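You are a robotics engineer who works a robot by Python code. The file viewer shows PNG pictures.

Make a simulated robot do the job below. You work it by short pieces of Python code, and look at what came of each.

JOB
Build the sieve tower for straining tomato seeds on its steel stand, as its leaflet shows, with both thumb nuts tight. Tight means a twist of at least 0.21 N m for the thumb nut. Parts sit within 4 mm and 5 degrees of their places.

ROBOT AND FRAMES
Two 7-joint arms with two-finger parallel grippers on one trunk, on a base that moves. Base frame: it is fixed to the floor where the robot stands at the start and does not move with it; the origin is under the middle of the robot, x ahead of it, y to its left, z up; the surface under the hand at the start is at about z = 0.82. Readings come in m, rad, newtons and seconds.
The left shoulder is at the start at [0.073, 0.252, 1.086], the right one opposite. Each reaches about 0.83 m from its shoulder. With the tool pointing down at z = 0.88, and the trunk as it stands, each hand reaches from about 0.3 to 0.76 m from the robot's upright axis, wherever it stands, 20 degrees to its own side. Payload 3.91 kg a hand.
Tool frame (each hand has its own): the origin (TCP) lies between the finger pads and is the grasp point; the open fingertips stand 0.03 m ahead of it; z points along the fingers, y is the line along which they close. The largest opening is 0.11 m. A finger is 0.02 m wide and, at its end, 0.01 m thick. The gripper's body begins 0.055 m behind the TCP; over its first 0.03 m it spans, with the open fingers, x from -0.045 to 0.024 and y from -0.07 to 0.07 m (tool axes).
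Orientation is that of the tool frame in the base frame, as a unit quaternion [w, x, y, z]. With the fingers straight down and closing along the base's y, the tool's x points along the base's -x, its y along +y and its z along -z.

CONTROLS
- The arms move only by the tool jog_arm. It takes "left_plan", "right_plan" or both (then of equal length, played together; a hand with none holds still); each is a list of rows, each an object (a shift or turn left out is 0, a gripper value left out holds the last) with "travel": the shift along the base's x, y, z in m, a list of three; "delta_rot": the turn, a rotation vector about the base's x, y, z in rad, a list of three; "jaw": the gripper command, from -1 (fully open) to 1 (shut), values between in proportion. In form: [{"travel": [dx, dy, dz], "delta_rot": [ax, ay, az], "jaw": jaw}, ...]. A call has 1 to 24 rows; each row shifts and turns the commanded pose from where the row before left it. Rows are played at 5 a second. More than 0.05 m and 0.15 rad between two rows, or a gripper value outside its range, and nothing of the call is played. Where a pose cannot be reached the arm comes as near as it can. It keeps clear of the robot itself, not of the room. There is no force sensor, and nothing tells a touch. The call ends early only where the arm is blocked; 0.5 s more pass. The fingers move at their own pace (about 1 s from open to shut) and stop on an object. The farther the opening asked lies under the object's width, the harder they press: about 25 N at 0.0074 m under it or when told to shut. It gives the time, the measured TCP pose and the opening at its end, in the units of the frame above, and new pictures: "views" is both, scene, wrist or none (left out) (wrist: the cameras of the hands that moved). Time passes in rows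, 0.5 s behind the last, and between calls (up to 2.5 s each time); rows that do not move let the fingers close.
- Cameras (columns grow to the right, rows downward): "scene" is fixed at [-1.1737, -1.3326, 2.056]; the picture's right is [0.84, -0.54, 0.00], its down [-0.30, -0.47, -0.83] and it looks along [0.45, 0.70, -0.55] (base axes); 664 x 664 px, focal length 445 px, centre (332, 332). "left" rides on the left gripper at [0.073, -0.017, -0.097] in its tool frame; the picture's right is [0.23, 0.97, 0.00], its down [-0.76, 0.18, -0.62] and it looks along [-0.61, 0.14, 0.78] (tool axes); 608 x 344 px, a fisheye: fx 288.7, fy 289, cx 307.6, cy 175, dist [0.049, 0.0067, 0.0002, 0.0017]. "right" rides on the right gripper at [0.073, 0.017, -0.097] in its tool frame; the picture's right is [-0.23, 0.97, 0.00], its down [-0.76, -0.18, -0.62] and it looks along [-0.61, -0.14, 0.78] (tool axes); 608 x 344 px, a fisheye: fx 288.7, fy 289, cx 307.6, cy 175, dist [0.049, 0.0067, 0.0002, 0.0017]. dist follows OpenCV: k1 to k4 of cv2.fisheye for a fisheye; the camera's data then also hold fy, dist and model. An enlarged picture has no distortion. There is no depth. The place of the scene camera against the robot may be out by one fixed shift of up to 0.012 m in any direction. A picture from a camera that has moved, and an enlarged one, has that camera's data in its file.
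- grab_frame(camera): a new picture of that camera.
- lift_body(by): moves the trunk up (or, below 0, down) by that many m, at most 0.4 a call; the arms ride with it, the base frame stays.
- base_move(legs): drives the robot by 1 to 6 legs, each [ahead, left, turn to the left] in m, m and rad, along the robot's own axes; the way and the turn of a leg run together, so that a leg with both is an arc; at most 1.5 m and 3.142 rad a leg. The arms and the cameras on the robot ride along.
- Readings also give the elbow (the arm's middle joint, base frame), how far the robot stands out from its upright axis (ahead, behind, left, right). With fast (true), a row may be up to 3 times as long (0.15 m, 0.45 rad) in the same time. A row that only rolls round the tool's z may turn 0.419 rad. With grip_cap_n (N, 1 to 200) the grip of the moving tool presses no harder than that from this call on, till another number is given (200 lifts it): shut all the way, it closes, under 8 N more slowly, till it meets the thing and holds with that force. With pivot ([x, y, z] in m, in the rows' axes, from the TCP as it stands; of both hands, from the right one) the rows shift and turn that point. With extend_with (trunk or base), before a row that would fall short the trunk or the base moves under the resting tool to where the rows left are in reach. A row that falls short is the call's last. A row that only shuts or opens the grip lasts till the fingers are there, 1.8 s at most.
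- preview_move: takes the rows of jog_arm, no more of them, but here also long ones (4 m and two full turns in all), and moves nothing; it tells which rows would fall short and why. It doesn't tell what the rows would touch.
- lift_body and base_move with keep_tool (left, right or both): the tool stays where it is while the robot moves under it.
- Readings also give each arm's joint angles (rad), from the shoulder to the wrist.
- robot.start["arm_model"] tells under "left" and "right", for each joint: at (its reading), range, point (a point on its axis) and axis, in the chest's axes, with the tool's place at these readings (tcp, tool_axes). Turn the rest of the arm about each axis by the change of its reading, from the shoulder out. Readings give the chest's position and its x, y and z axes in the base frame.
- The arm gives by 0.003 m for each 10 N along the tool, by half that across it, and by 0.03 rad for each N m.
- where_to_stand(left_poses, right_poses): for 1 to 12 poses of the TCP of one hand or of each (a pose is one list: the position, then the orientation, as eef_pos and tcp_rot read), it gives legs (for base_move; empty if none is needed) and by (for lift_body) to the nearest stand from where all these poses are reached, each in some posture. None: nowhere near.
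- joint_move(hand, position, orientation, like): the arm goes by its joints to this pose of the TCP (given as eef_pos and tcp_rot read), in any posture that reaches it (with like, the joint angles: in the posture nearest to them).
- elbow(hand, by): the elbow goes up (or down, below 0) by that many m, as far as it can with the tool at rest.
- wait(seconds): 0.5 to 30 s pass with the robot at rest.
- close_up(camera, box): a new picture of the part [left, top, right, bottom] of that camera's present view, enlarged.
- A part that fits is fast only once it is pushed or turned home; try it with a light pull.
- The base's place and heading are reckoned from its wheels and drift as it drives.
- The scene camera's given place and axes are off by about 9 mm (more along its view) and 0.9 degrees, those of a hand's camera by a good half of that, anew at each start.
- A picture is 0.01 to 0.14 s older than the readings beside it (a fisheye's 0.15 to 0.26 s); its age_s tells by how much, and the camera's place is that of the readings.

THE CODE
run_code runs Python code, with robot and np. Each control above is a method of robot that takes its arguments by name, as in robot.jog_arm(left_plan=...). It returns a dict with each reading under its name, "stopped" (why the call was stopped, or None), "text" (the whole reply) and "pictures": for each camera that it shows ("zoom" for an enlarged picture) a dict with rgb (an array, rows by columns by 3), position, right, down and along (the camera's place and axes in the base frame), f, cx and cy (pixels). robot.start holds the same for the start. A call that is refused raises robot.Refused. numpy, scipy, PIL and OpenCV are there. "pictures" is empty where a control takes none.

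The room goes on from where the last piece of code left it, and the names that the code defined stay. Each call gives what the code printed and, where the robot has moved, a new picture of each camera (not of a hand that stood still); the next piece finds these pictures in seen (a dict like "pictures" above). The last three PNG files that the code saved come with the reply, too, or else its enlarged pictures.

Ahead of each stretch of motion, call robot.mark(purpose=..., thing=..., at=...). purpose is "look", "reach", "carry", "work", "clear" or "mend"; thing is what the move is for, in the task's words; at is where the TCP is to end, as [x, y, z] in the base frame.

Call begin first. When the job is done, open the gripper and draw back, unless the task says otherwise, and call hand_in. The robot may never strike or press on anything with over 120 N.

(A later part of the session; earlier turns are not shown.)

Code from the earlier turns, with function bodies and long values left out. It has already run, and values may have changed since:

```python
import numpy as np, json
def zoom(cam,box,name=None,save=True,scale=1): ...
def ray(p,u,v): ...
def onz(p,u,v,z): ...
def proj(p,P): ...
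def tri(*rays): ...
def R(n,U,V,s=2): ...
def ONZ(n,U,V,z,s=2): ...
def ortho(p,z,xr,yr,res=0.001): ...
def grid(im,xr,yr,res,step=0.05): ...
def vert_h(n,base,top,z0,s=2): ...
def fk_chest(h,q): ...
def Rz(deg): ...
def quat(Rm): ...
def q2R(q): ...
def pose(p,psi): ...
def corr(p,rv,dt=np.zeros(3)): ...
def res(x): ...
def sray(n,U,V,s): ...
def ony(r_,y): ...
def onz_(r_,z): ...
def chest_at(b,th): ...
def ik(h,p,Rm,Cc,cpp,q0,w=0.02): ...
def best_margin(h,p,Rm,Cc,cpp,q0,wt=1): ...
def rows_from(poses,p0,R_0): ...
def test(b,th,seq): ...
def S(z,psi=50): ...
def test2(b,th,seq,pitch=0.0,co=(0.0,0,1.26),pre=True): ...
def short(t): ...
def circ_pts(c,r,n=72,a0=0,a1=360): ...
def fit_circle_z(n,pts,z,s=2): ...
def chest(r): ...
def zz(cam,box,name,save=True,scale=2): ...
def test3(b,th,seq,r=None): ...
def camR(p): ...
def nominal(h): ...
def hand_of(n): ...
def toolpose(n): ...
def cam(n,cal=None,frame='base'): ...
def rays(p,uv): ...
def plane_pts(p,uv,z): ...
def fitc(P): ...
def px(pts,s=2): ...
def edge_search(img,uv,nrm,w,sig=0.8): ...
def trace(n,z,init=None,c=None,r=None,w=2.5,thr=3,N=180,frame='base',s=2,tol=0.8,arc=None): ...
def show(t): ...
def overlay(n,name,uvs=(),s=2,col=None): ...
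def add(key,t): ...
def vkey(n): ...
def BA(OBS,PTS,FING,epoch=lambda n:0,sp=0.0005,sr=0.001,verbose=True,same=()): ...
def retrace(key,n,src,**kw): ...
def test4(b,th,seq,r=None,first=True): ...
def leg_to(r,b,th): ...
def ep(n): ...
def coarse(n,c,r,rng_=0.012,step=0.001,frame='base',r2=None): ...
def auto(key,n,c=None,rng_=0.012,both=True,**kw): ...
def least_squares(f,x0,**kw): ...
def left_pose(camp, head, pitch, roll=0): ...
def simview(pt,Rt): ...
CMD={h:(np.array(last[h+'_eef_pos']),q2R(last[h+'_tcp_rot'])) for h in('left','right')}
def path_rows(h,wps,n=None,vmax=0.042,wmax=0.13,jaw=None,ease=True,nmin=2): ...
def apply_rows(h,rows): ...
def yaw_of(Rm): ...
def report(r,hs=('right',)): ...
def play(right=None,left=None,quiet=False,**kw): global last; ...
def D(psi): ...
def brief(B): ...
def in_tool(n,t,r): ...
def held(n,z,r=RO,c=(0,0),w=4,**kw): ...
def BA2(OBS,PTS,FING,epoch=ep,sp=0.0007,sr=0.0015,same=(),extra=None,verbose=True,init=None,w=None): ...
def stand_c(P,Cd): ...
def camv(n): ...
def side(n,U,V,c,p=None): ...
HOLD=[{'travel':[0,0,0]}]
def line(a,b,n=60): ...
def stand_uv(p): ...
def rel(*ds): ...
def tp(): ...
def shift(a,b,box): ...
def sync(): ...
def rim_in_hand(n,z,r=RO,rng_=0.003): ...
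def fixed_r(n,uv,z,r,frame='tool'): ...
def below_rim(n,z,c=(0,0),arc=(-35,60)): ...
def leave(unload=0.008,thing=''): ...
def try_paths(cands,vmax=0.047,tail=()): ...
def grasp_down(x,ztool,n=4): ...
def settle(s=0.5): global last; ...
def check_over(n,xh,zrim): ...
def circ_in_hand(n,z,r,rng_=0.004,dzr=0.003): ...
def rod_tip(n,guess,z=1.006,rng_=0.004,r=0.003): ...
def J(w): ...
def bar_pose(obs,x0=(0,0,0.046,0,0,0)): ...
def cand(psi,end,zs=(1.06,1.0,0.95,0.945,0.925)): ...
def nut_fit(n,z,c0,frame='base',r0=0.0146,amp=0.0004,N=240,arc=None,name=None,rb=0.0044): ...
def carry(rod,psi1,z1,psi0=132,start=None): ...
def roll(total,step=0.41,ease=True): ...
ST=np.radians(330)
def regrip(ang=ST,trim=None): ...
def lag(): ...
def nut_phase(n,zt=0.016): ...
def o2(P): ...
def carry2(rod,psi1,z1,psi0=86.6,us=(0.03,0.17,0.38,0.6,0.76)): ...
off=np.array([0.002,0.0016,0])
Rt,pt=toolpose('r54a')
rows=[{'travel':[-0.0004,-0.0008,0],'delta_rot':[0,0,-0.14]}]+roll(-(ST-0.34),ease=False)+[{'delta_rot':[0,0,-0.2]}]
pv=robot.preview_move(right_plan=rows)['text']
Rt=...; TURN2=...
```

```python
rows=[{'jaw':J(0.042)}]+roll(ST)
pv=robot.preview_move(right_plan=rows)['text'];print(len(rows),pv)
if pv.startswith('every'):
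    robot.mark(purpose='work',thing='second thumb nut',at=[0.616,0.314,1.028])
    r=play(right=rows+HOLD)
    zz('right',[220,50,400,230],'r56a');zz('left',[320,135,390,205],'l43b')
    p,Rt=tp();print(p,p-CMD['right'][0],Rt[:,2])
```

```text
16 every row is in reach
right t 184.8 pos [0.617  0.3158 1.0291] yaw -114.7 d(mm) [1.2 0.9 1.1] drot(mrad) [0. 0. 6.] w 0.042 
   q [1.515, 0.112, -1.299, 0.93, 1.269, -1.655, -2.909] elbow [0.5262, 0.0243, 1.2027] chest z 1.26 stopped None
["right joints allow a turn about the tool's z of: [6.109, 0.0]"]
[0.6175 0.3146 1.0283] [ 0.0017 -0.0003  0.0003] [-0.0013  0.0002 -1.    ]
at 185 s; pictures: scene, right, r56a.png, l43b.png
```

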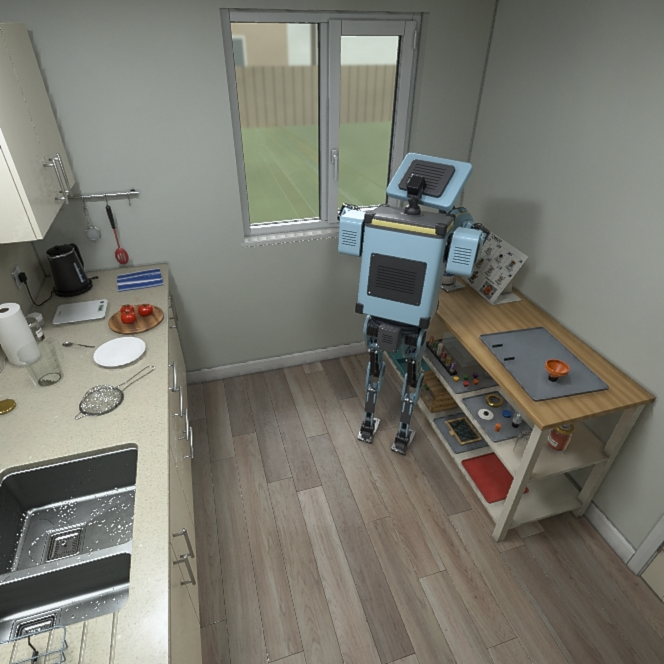

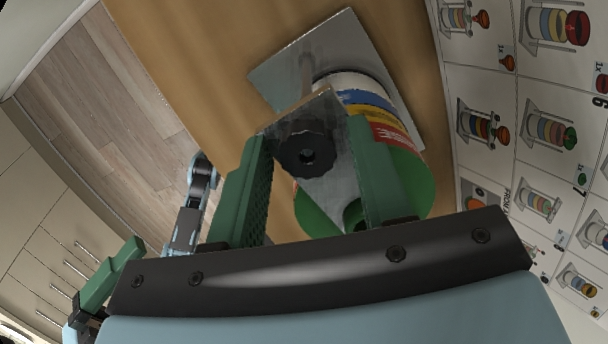

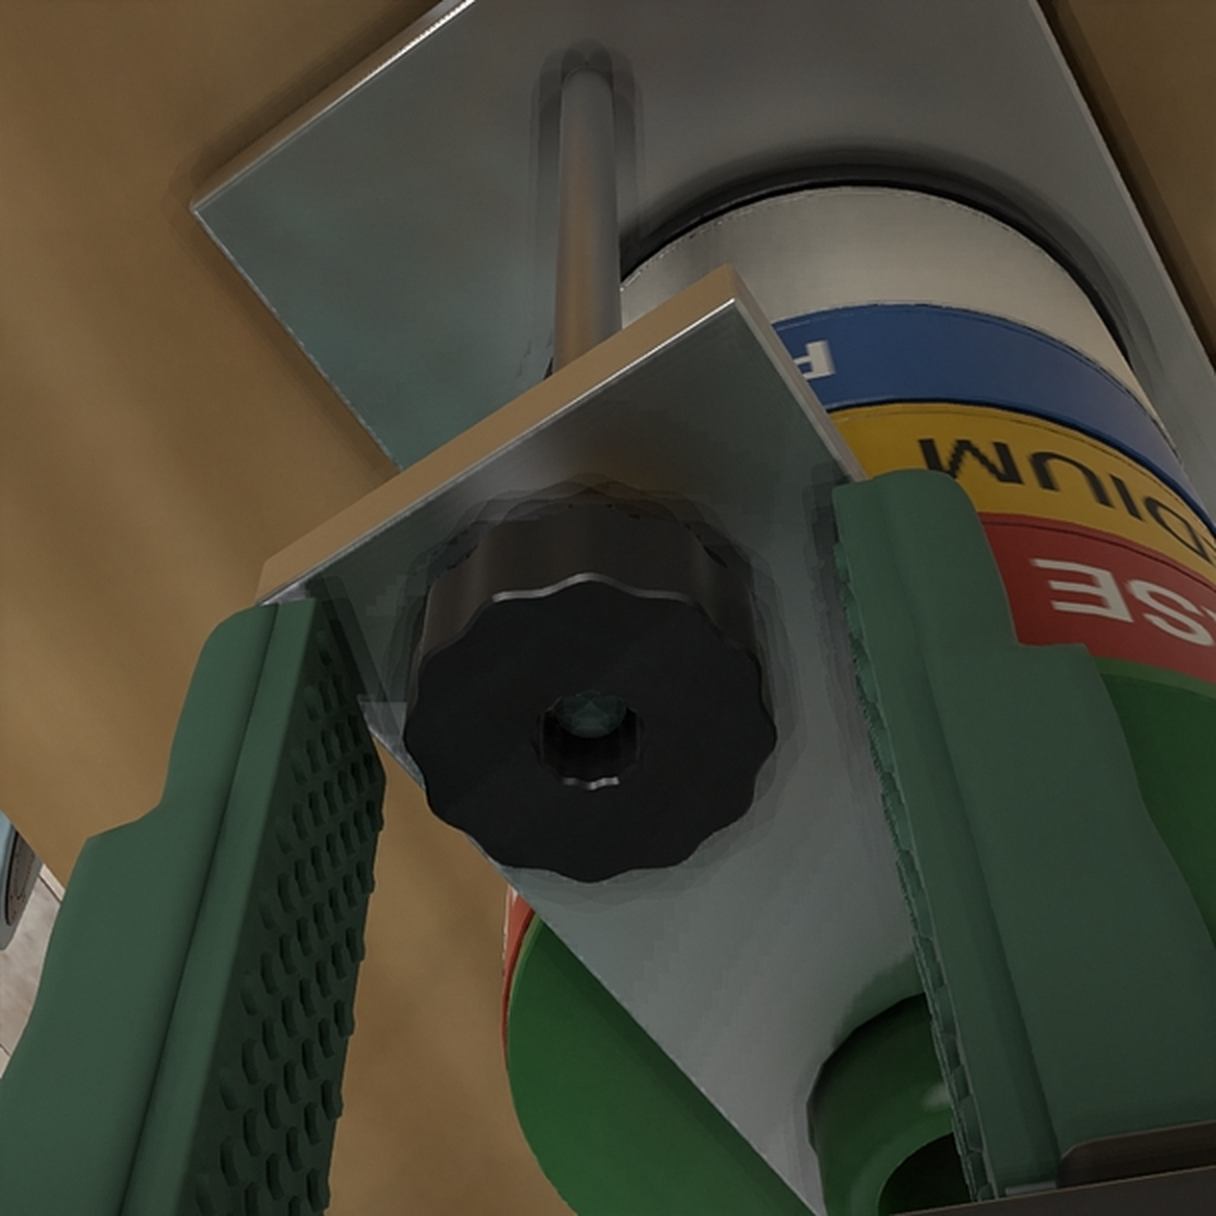

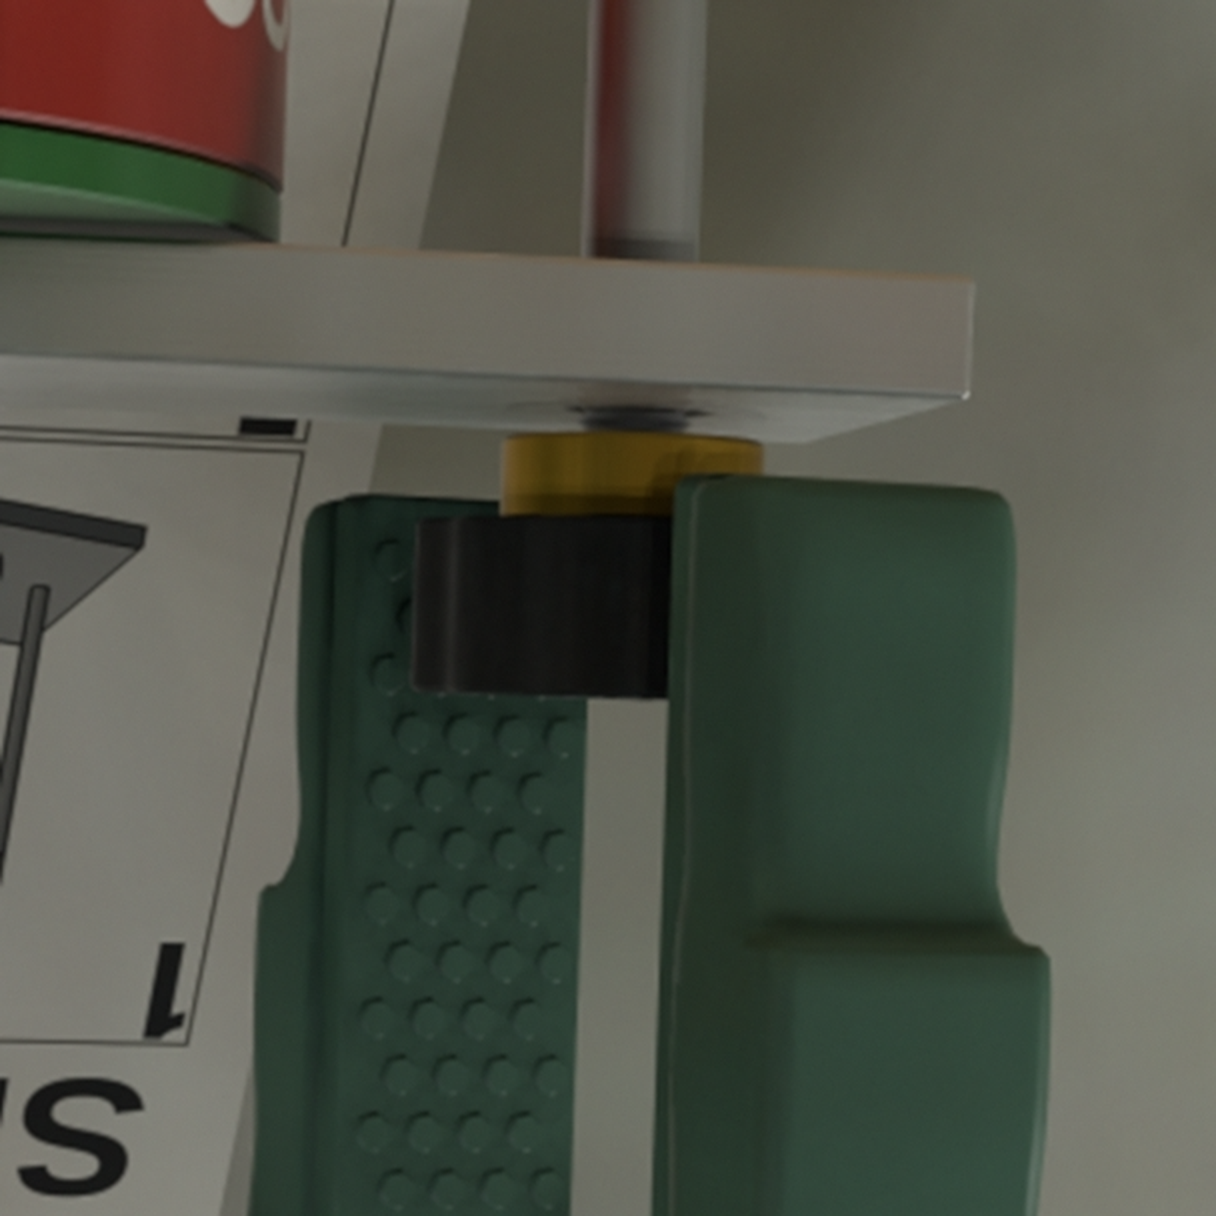

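```python
robot.mark(purpose='work',thing='second thumb nut',at=[0.616,0.314,1.027])
r=play(right=[{'jaw':1.0}]+roll(-ST));TURN2+=330
if not r['stopped']:
    r=regrip(trim=[-0.0005,0,-0.001]);report(r)
    r=play(right=roll(-np.radians(270))+HOLD*2);TURN2+=270
    print(lag())
zz('right',[220,50,400,230],'r57a');zz('left',[320,135,390,205],'l44b');zz('left',[190,110,390,220],'l44w')
```

```text
right t 188.9 pos [0.6142 0.3164 1.0281] yaw -85.2 d(mm) [-1.6  1.5  0.1] drot(mrad) [ 4.  4. -4.] w 0.0291 
   q [1.295, -0.019, -0.749, 0.935, 0.712, -1.881, 2.707] elbow [0.4946, 0.0417, 1.141] chest z 1.26 stopped None
["right joints allow a turn about the tool's z of: [0.349, -5.76]"]
right t 193.4 pos [0.6159 0.3168 1.0275] yaw -114.7 d(mm) [0.6 1.9 0.5] drot(mrad) [-1.  2.  4.] w 0.0289 
   q [1.529, 0.113, -1.328, 0.932, 1.295, -1.641, -2.901] elbow [0.5292, 0.0219, 1.203] chest z 1.2596 stopped None
["right joints allow a turn about the tool's z of: [6.109, 0.0]"]
right t 196.5 pos [0.6156 0.3167 1.026 ] yaw -25.2 d(mm) [ 0.3  1.8 -1. ] drot(mrad) [-2. 11. -3.] w 0.029 
   q [1.34, 0.019, -0.881, 0.923, 0.857, -1.833, 1.707] elbow [0.5032, 0.0357, 1.1583] chest z 1.2599 stopped None
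["right joints allow a turn about the tool's z of: [1.396, -4.712]"]
(np.float64(-3.2), np.float64(-3.5), 0.029, 1.707)
at 197 s; pictures: scene, right, r57a.png, l44b.png, l44w.png
```

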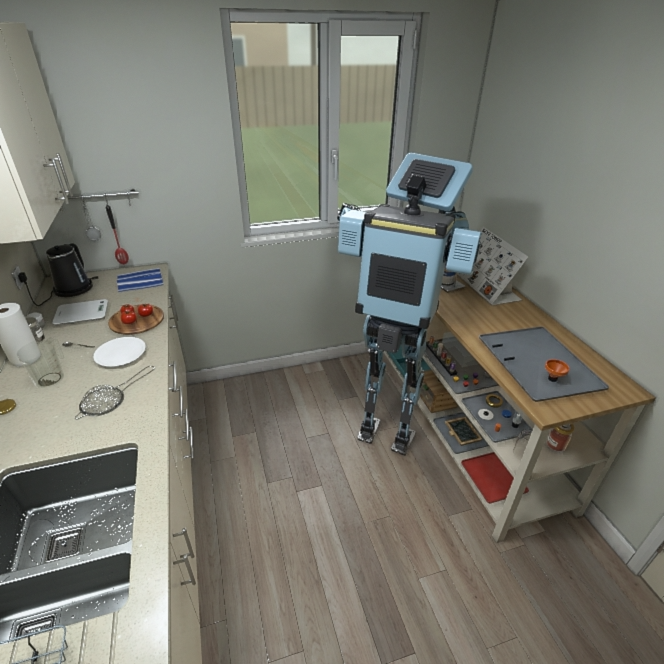

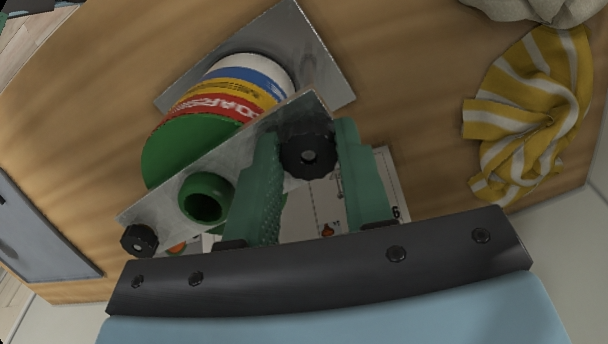

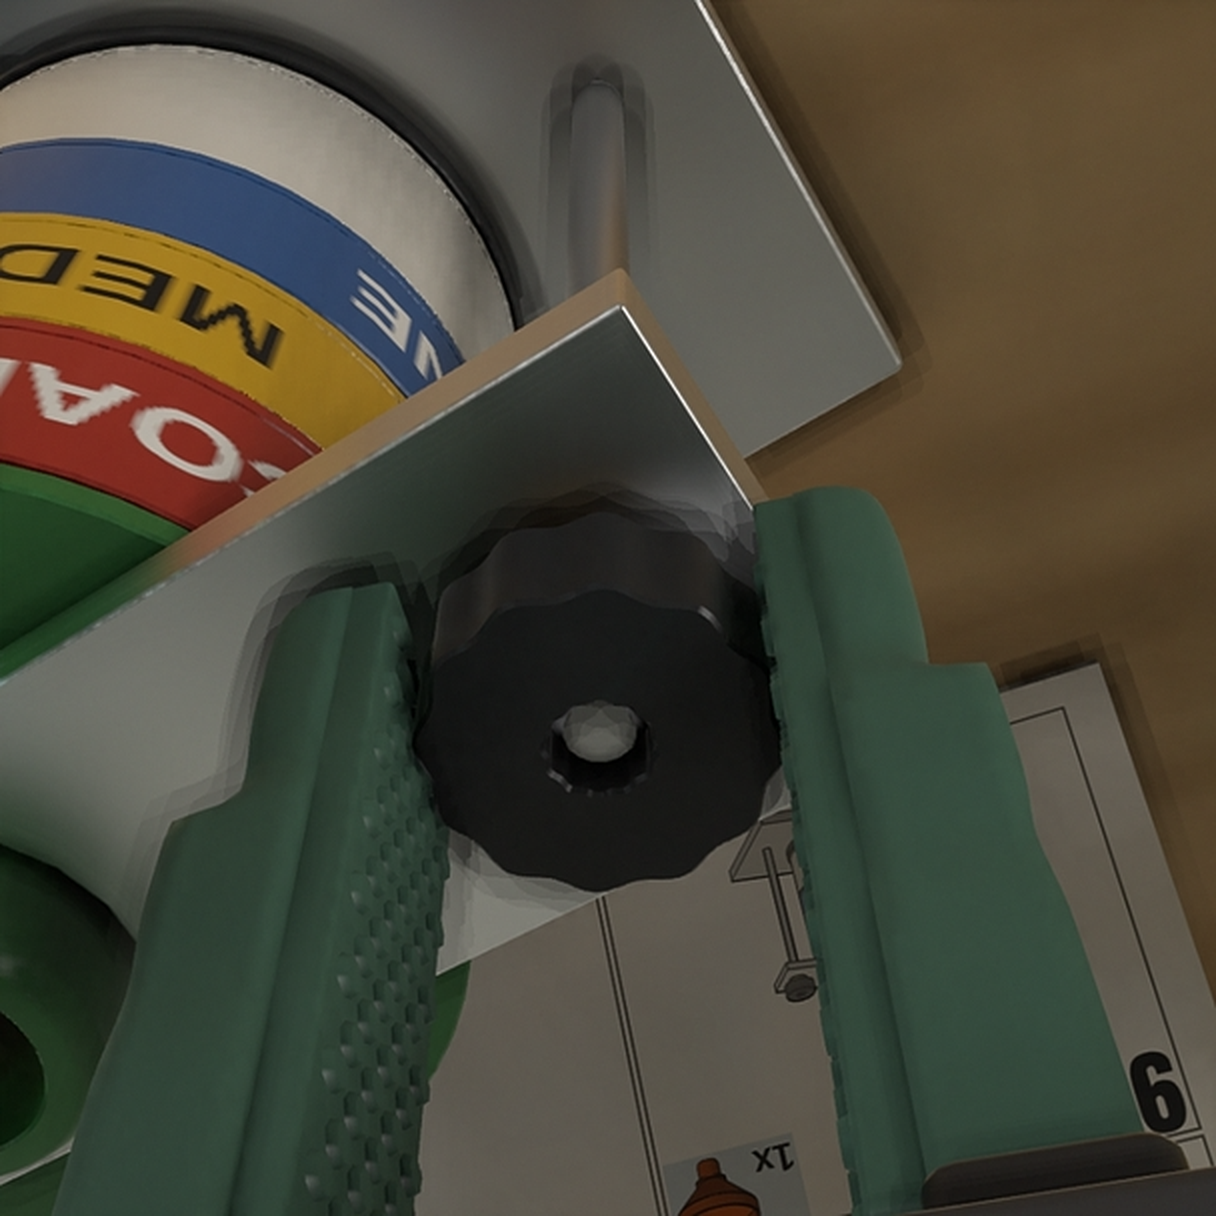

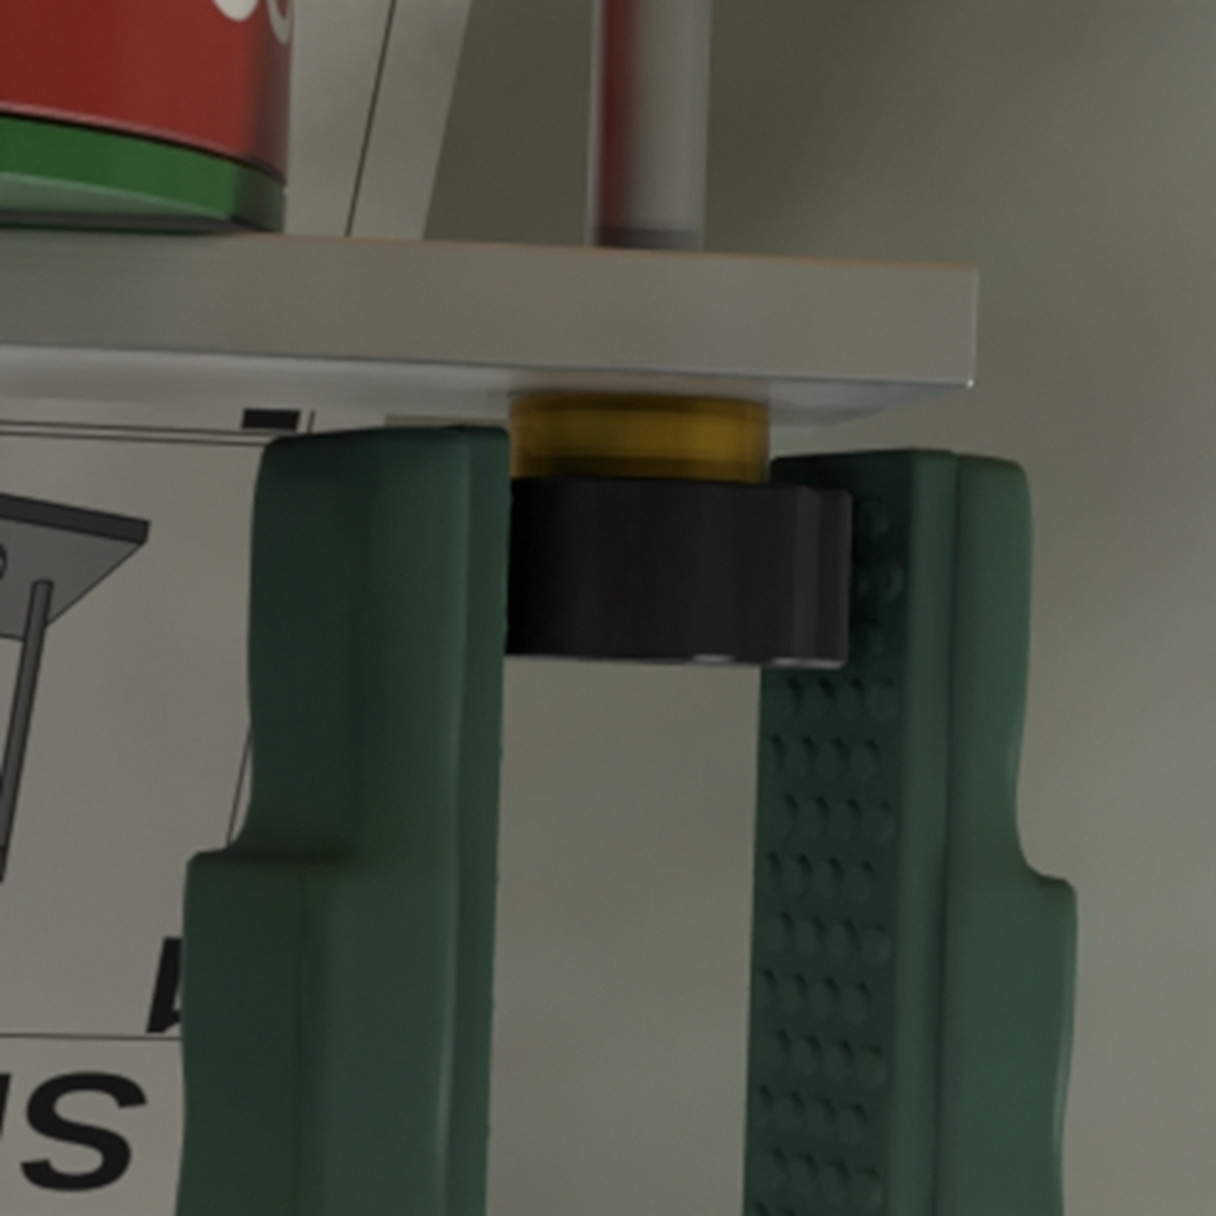

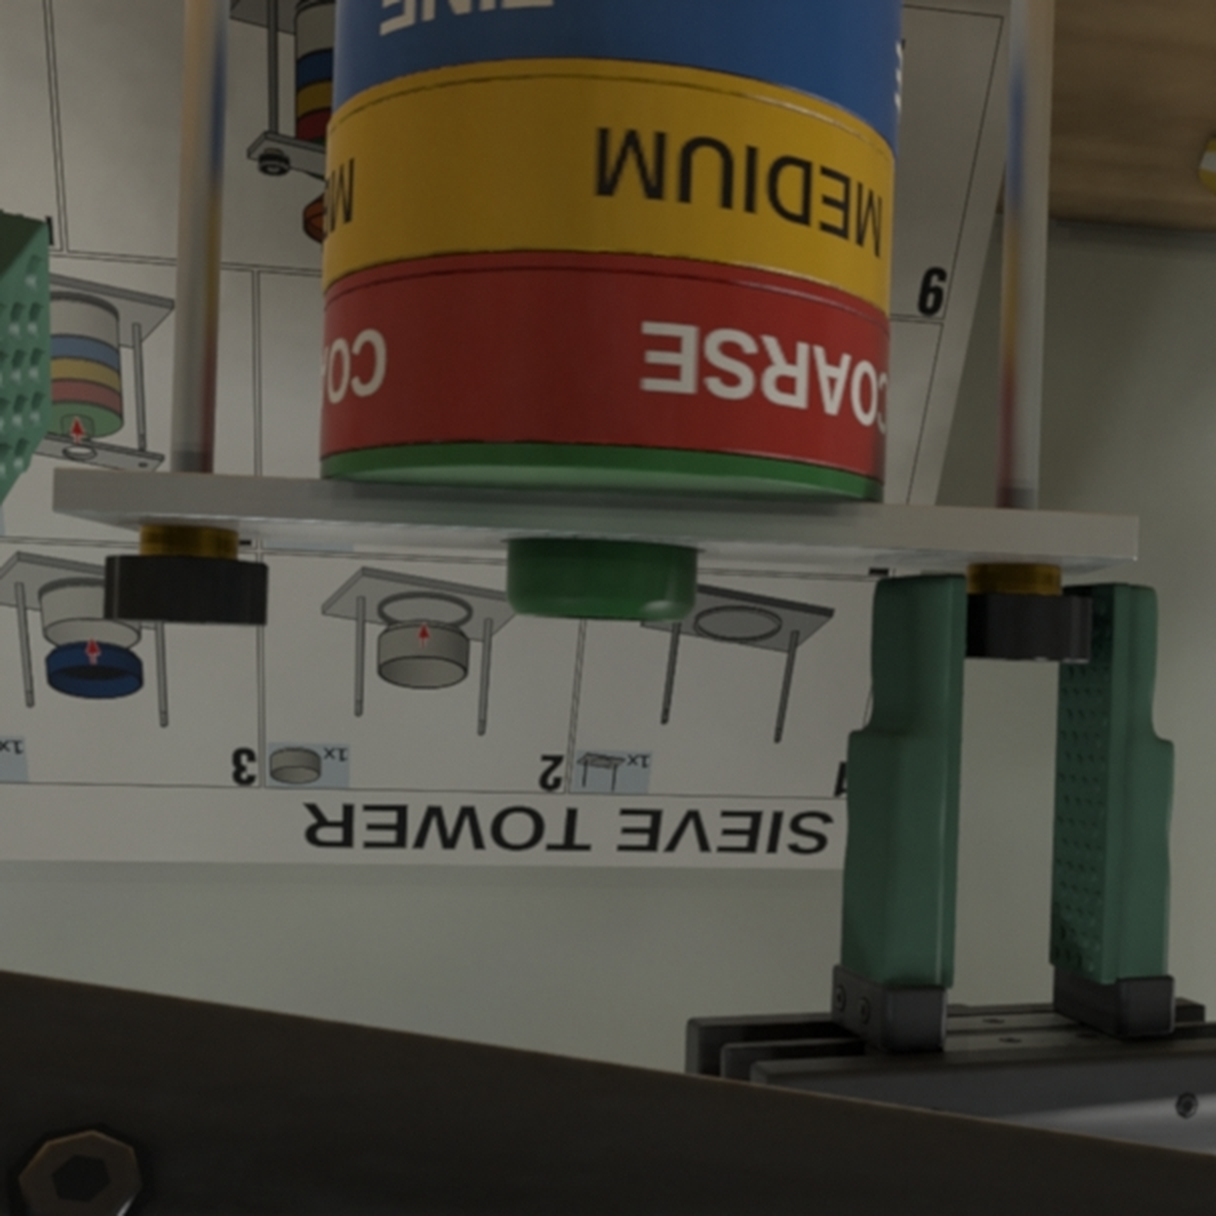

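```python
robot.mark(purpose='work',thing='second thumb nut',at=[0.616,0.314,1.026])
def step(deg,n=3,hold=1):
    r=play(right=[{'delta_rot':[0,0,-float(np.radians(deg))/n]}]*n+HOLD*hold,quiet=True);L=lag();print(deg,L,r['stopped']);return L,r['stopped']
L,s=step(60,4);TURN2+=60
if L[0]<6 and L[2]<0.0293 and not s:
    r=regrip();print(lag())
    for i in range(2):
        L,s=step(90,6);TURN2+=90
        if L[0]>6 or L[2]>0.0293 or s: break
print(TURN2)
zz('right',[220,50,400,230],'r58a');zz('left',[320,135,390,205],'l45b');zz('left',[190,110,390,220],'l45w')
```

```text
60 (np.float64(-1.0), np.float64(-1.3), 0.029, 2.7) None
(np.float64(-0.1), np.float64(-0.7), 0.029, -2.901)
90 (np.float64(-5.1), np.float64(-2.6), 0.029, -1.339) None
90 (np.float64(-2.8), np.float64(-4.3), 0.029, 0.202) None
1170
at 206 s; pictures: scene, right, r58a.png, l45b.png, l45w.png
```

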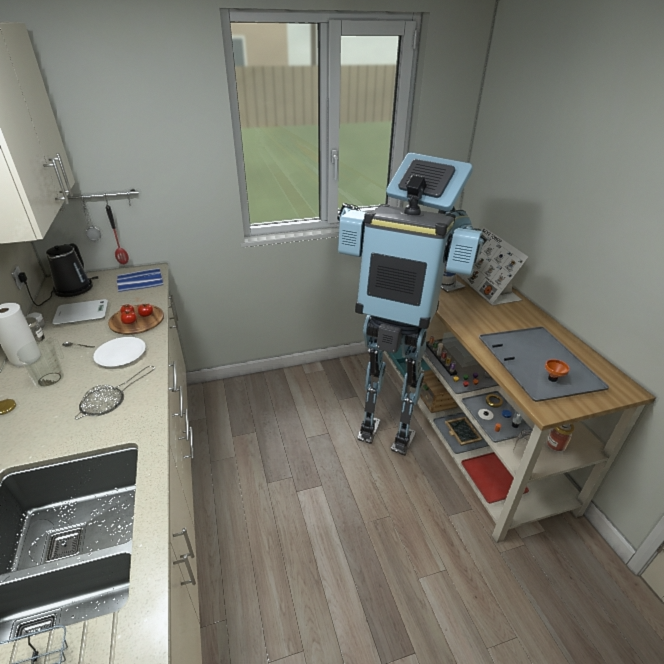

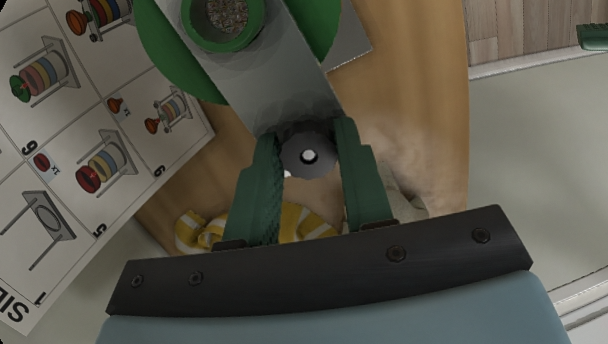

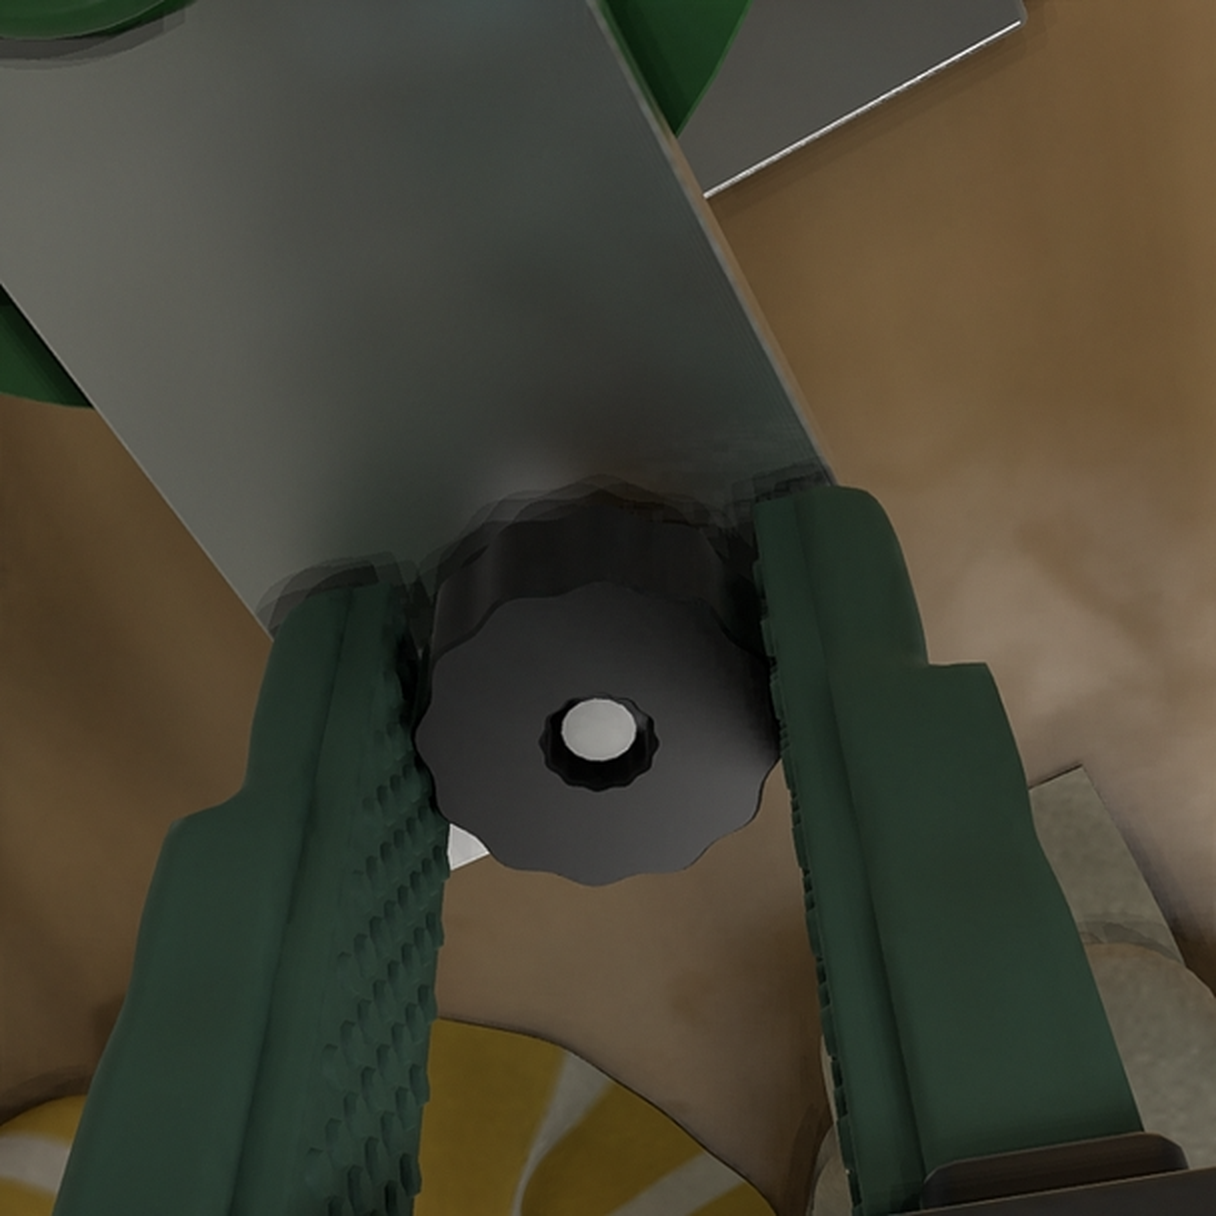

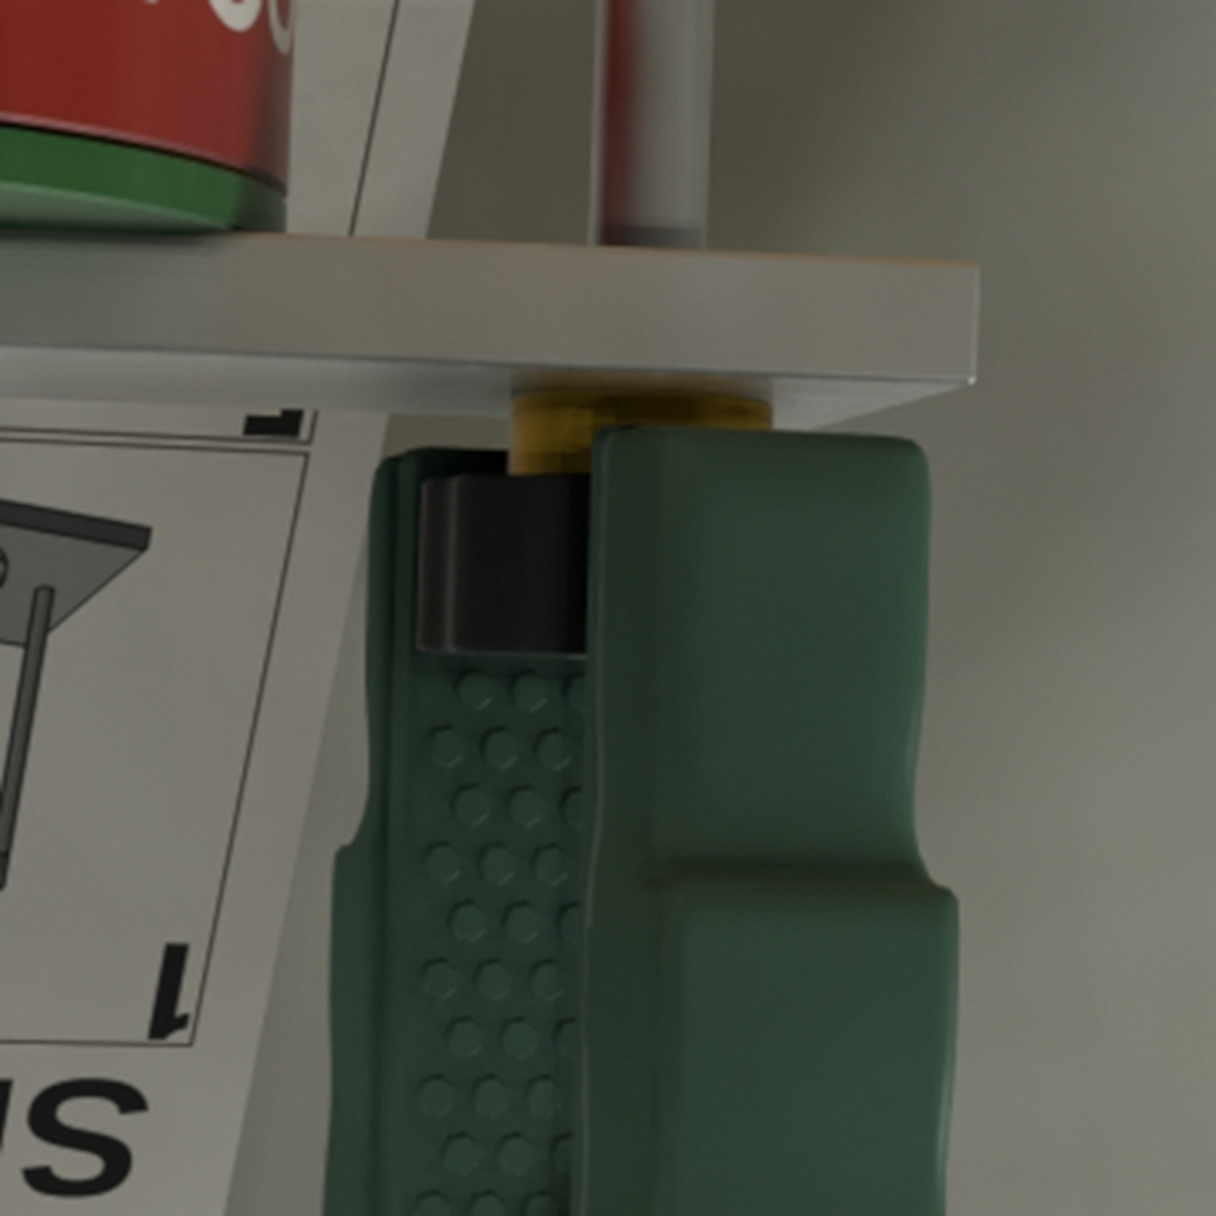

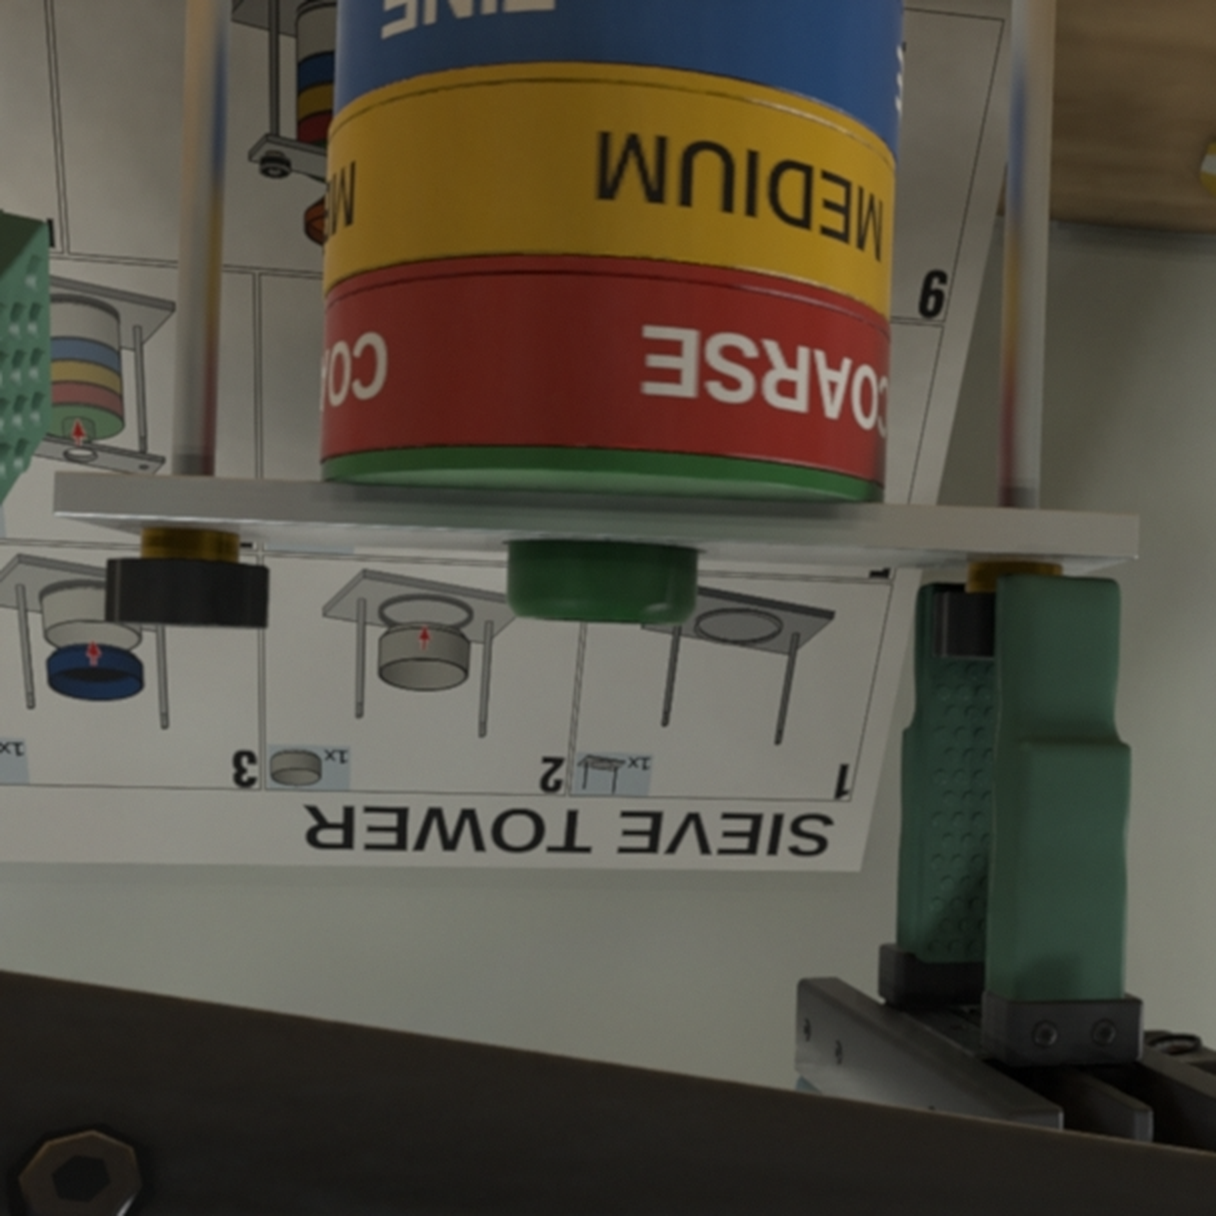

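```python
robot.mark(purpose='work',thing='second thumb nut',at=[0.616,0.314,1.025])
L,s=step(150,9);TURN2+=150
if L[0]<6 and L[2]<0.0293 and not s:
    r=regrip();print(lag())
    for i in range(3):
        L,s=step(60,4);TURN2+=60
        if L[0]>4 or L[2]>0.0293 or s: break
print(TURN2)
zz('right',[220,50,400,230],'r59a');zz('left',[320,135,390,205],'l46b');zz('left',[190,110,390,220],'l46w')
```

```text
150 (np.float64(-6.6), np.float64(-5.8), 0.029, 2.712) None
(np.float64(-0.1), np.float64(-1.8), 0.029, -2.897)
60 (np.float64(-1.2), np.float64(-0.8), 0.029, -1.862) None
60 (np.float64(-4.9), np.float64(-1.1), 0.029, -0.824) None
60 (np.float64(1.6), np.float64(-1.8), 0.029, 0.206) None
1500
at 216 s; pictures: scene, r59a.png, l46b.png, l46w.png
```

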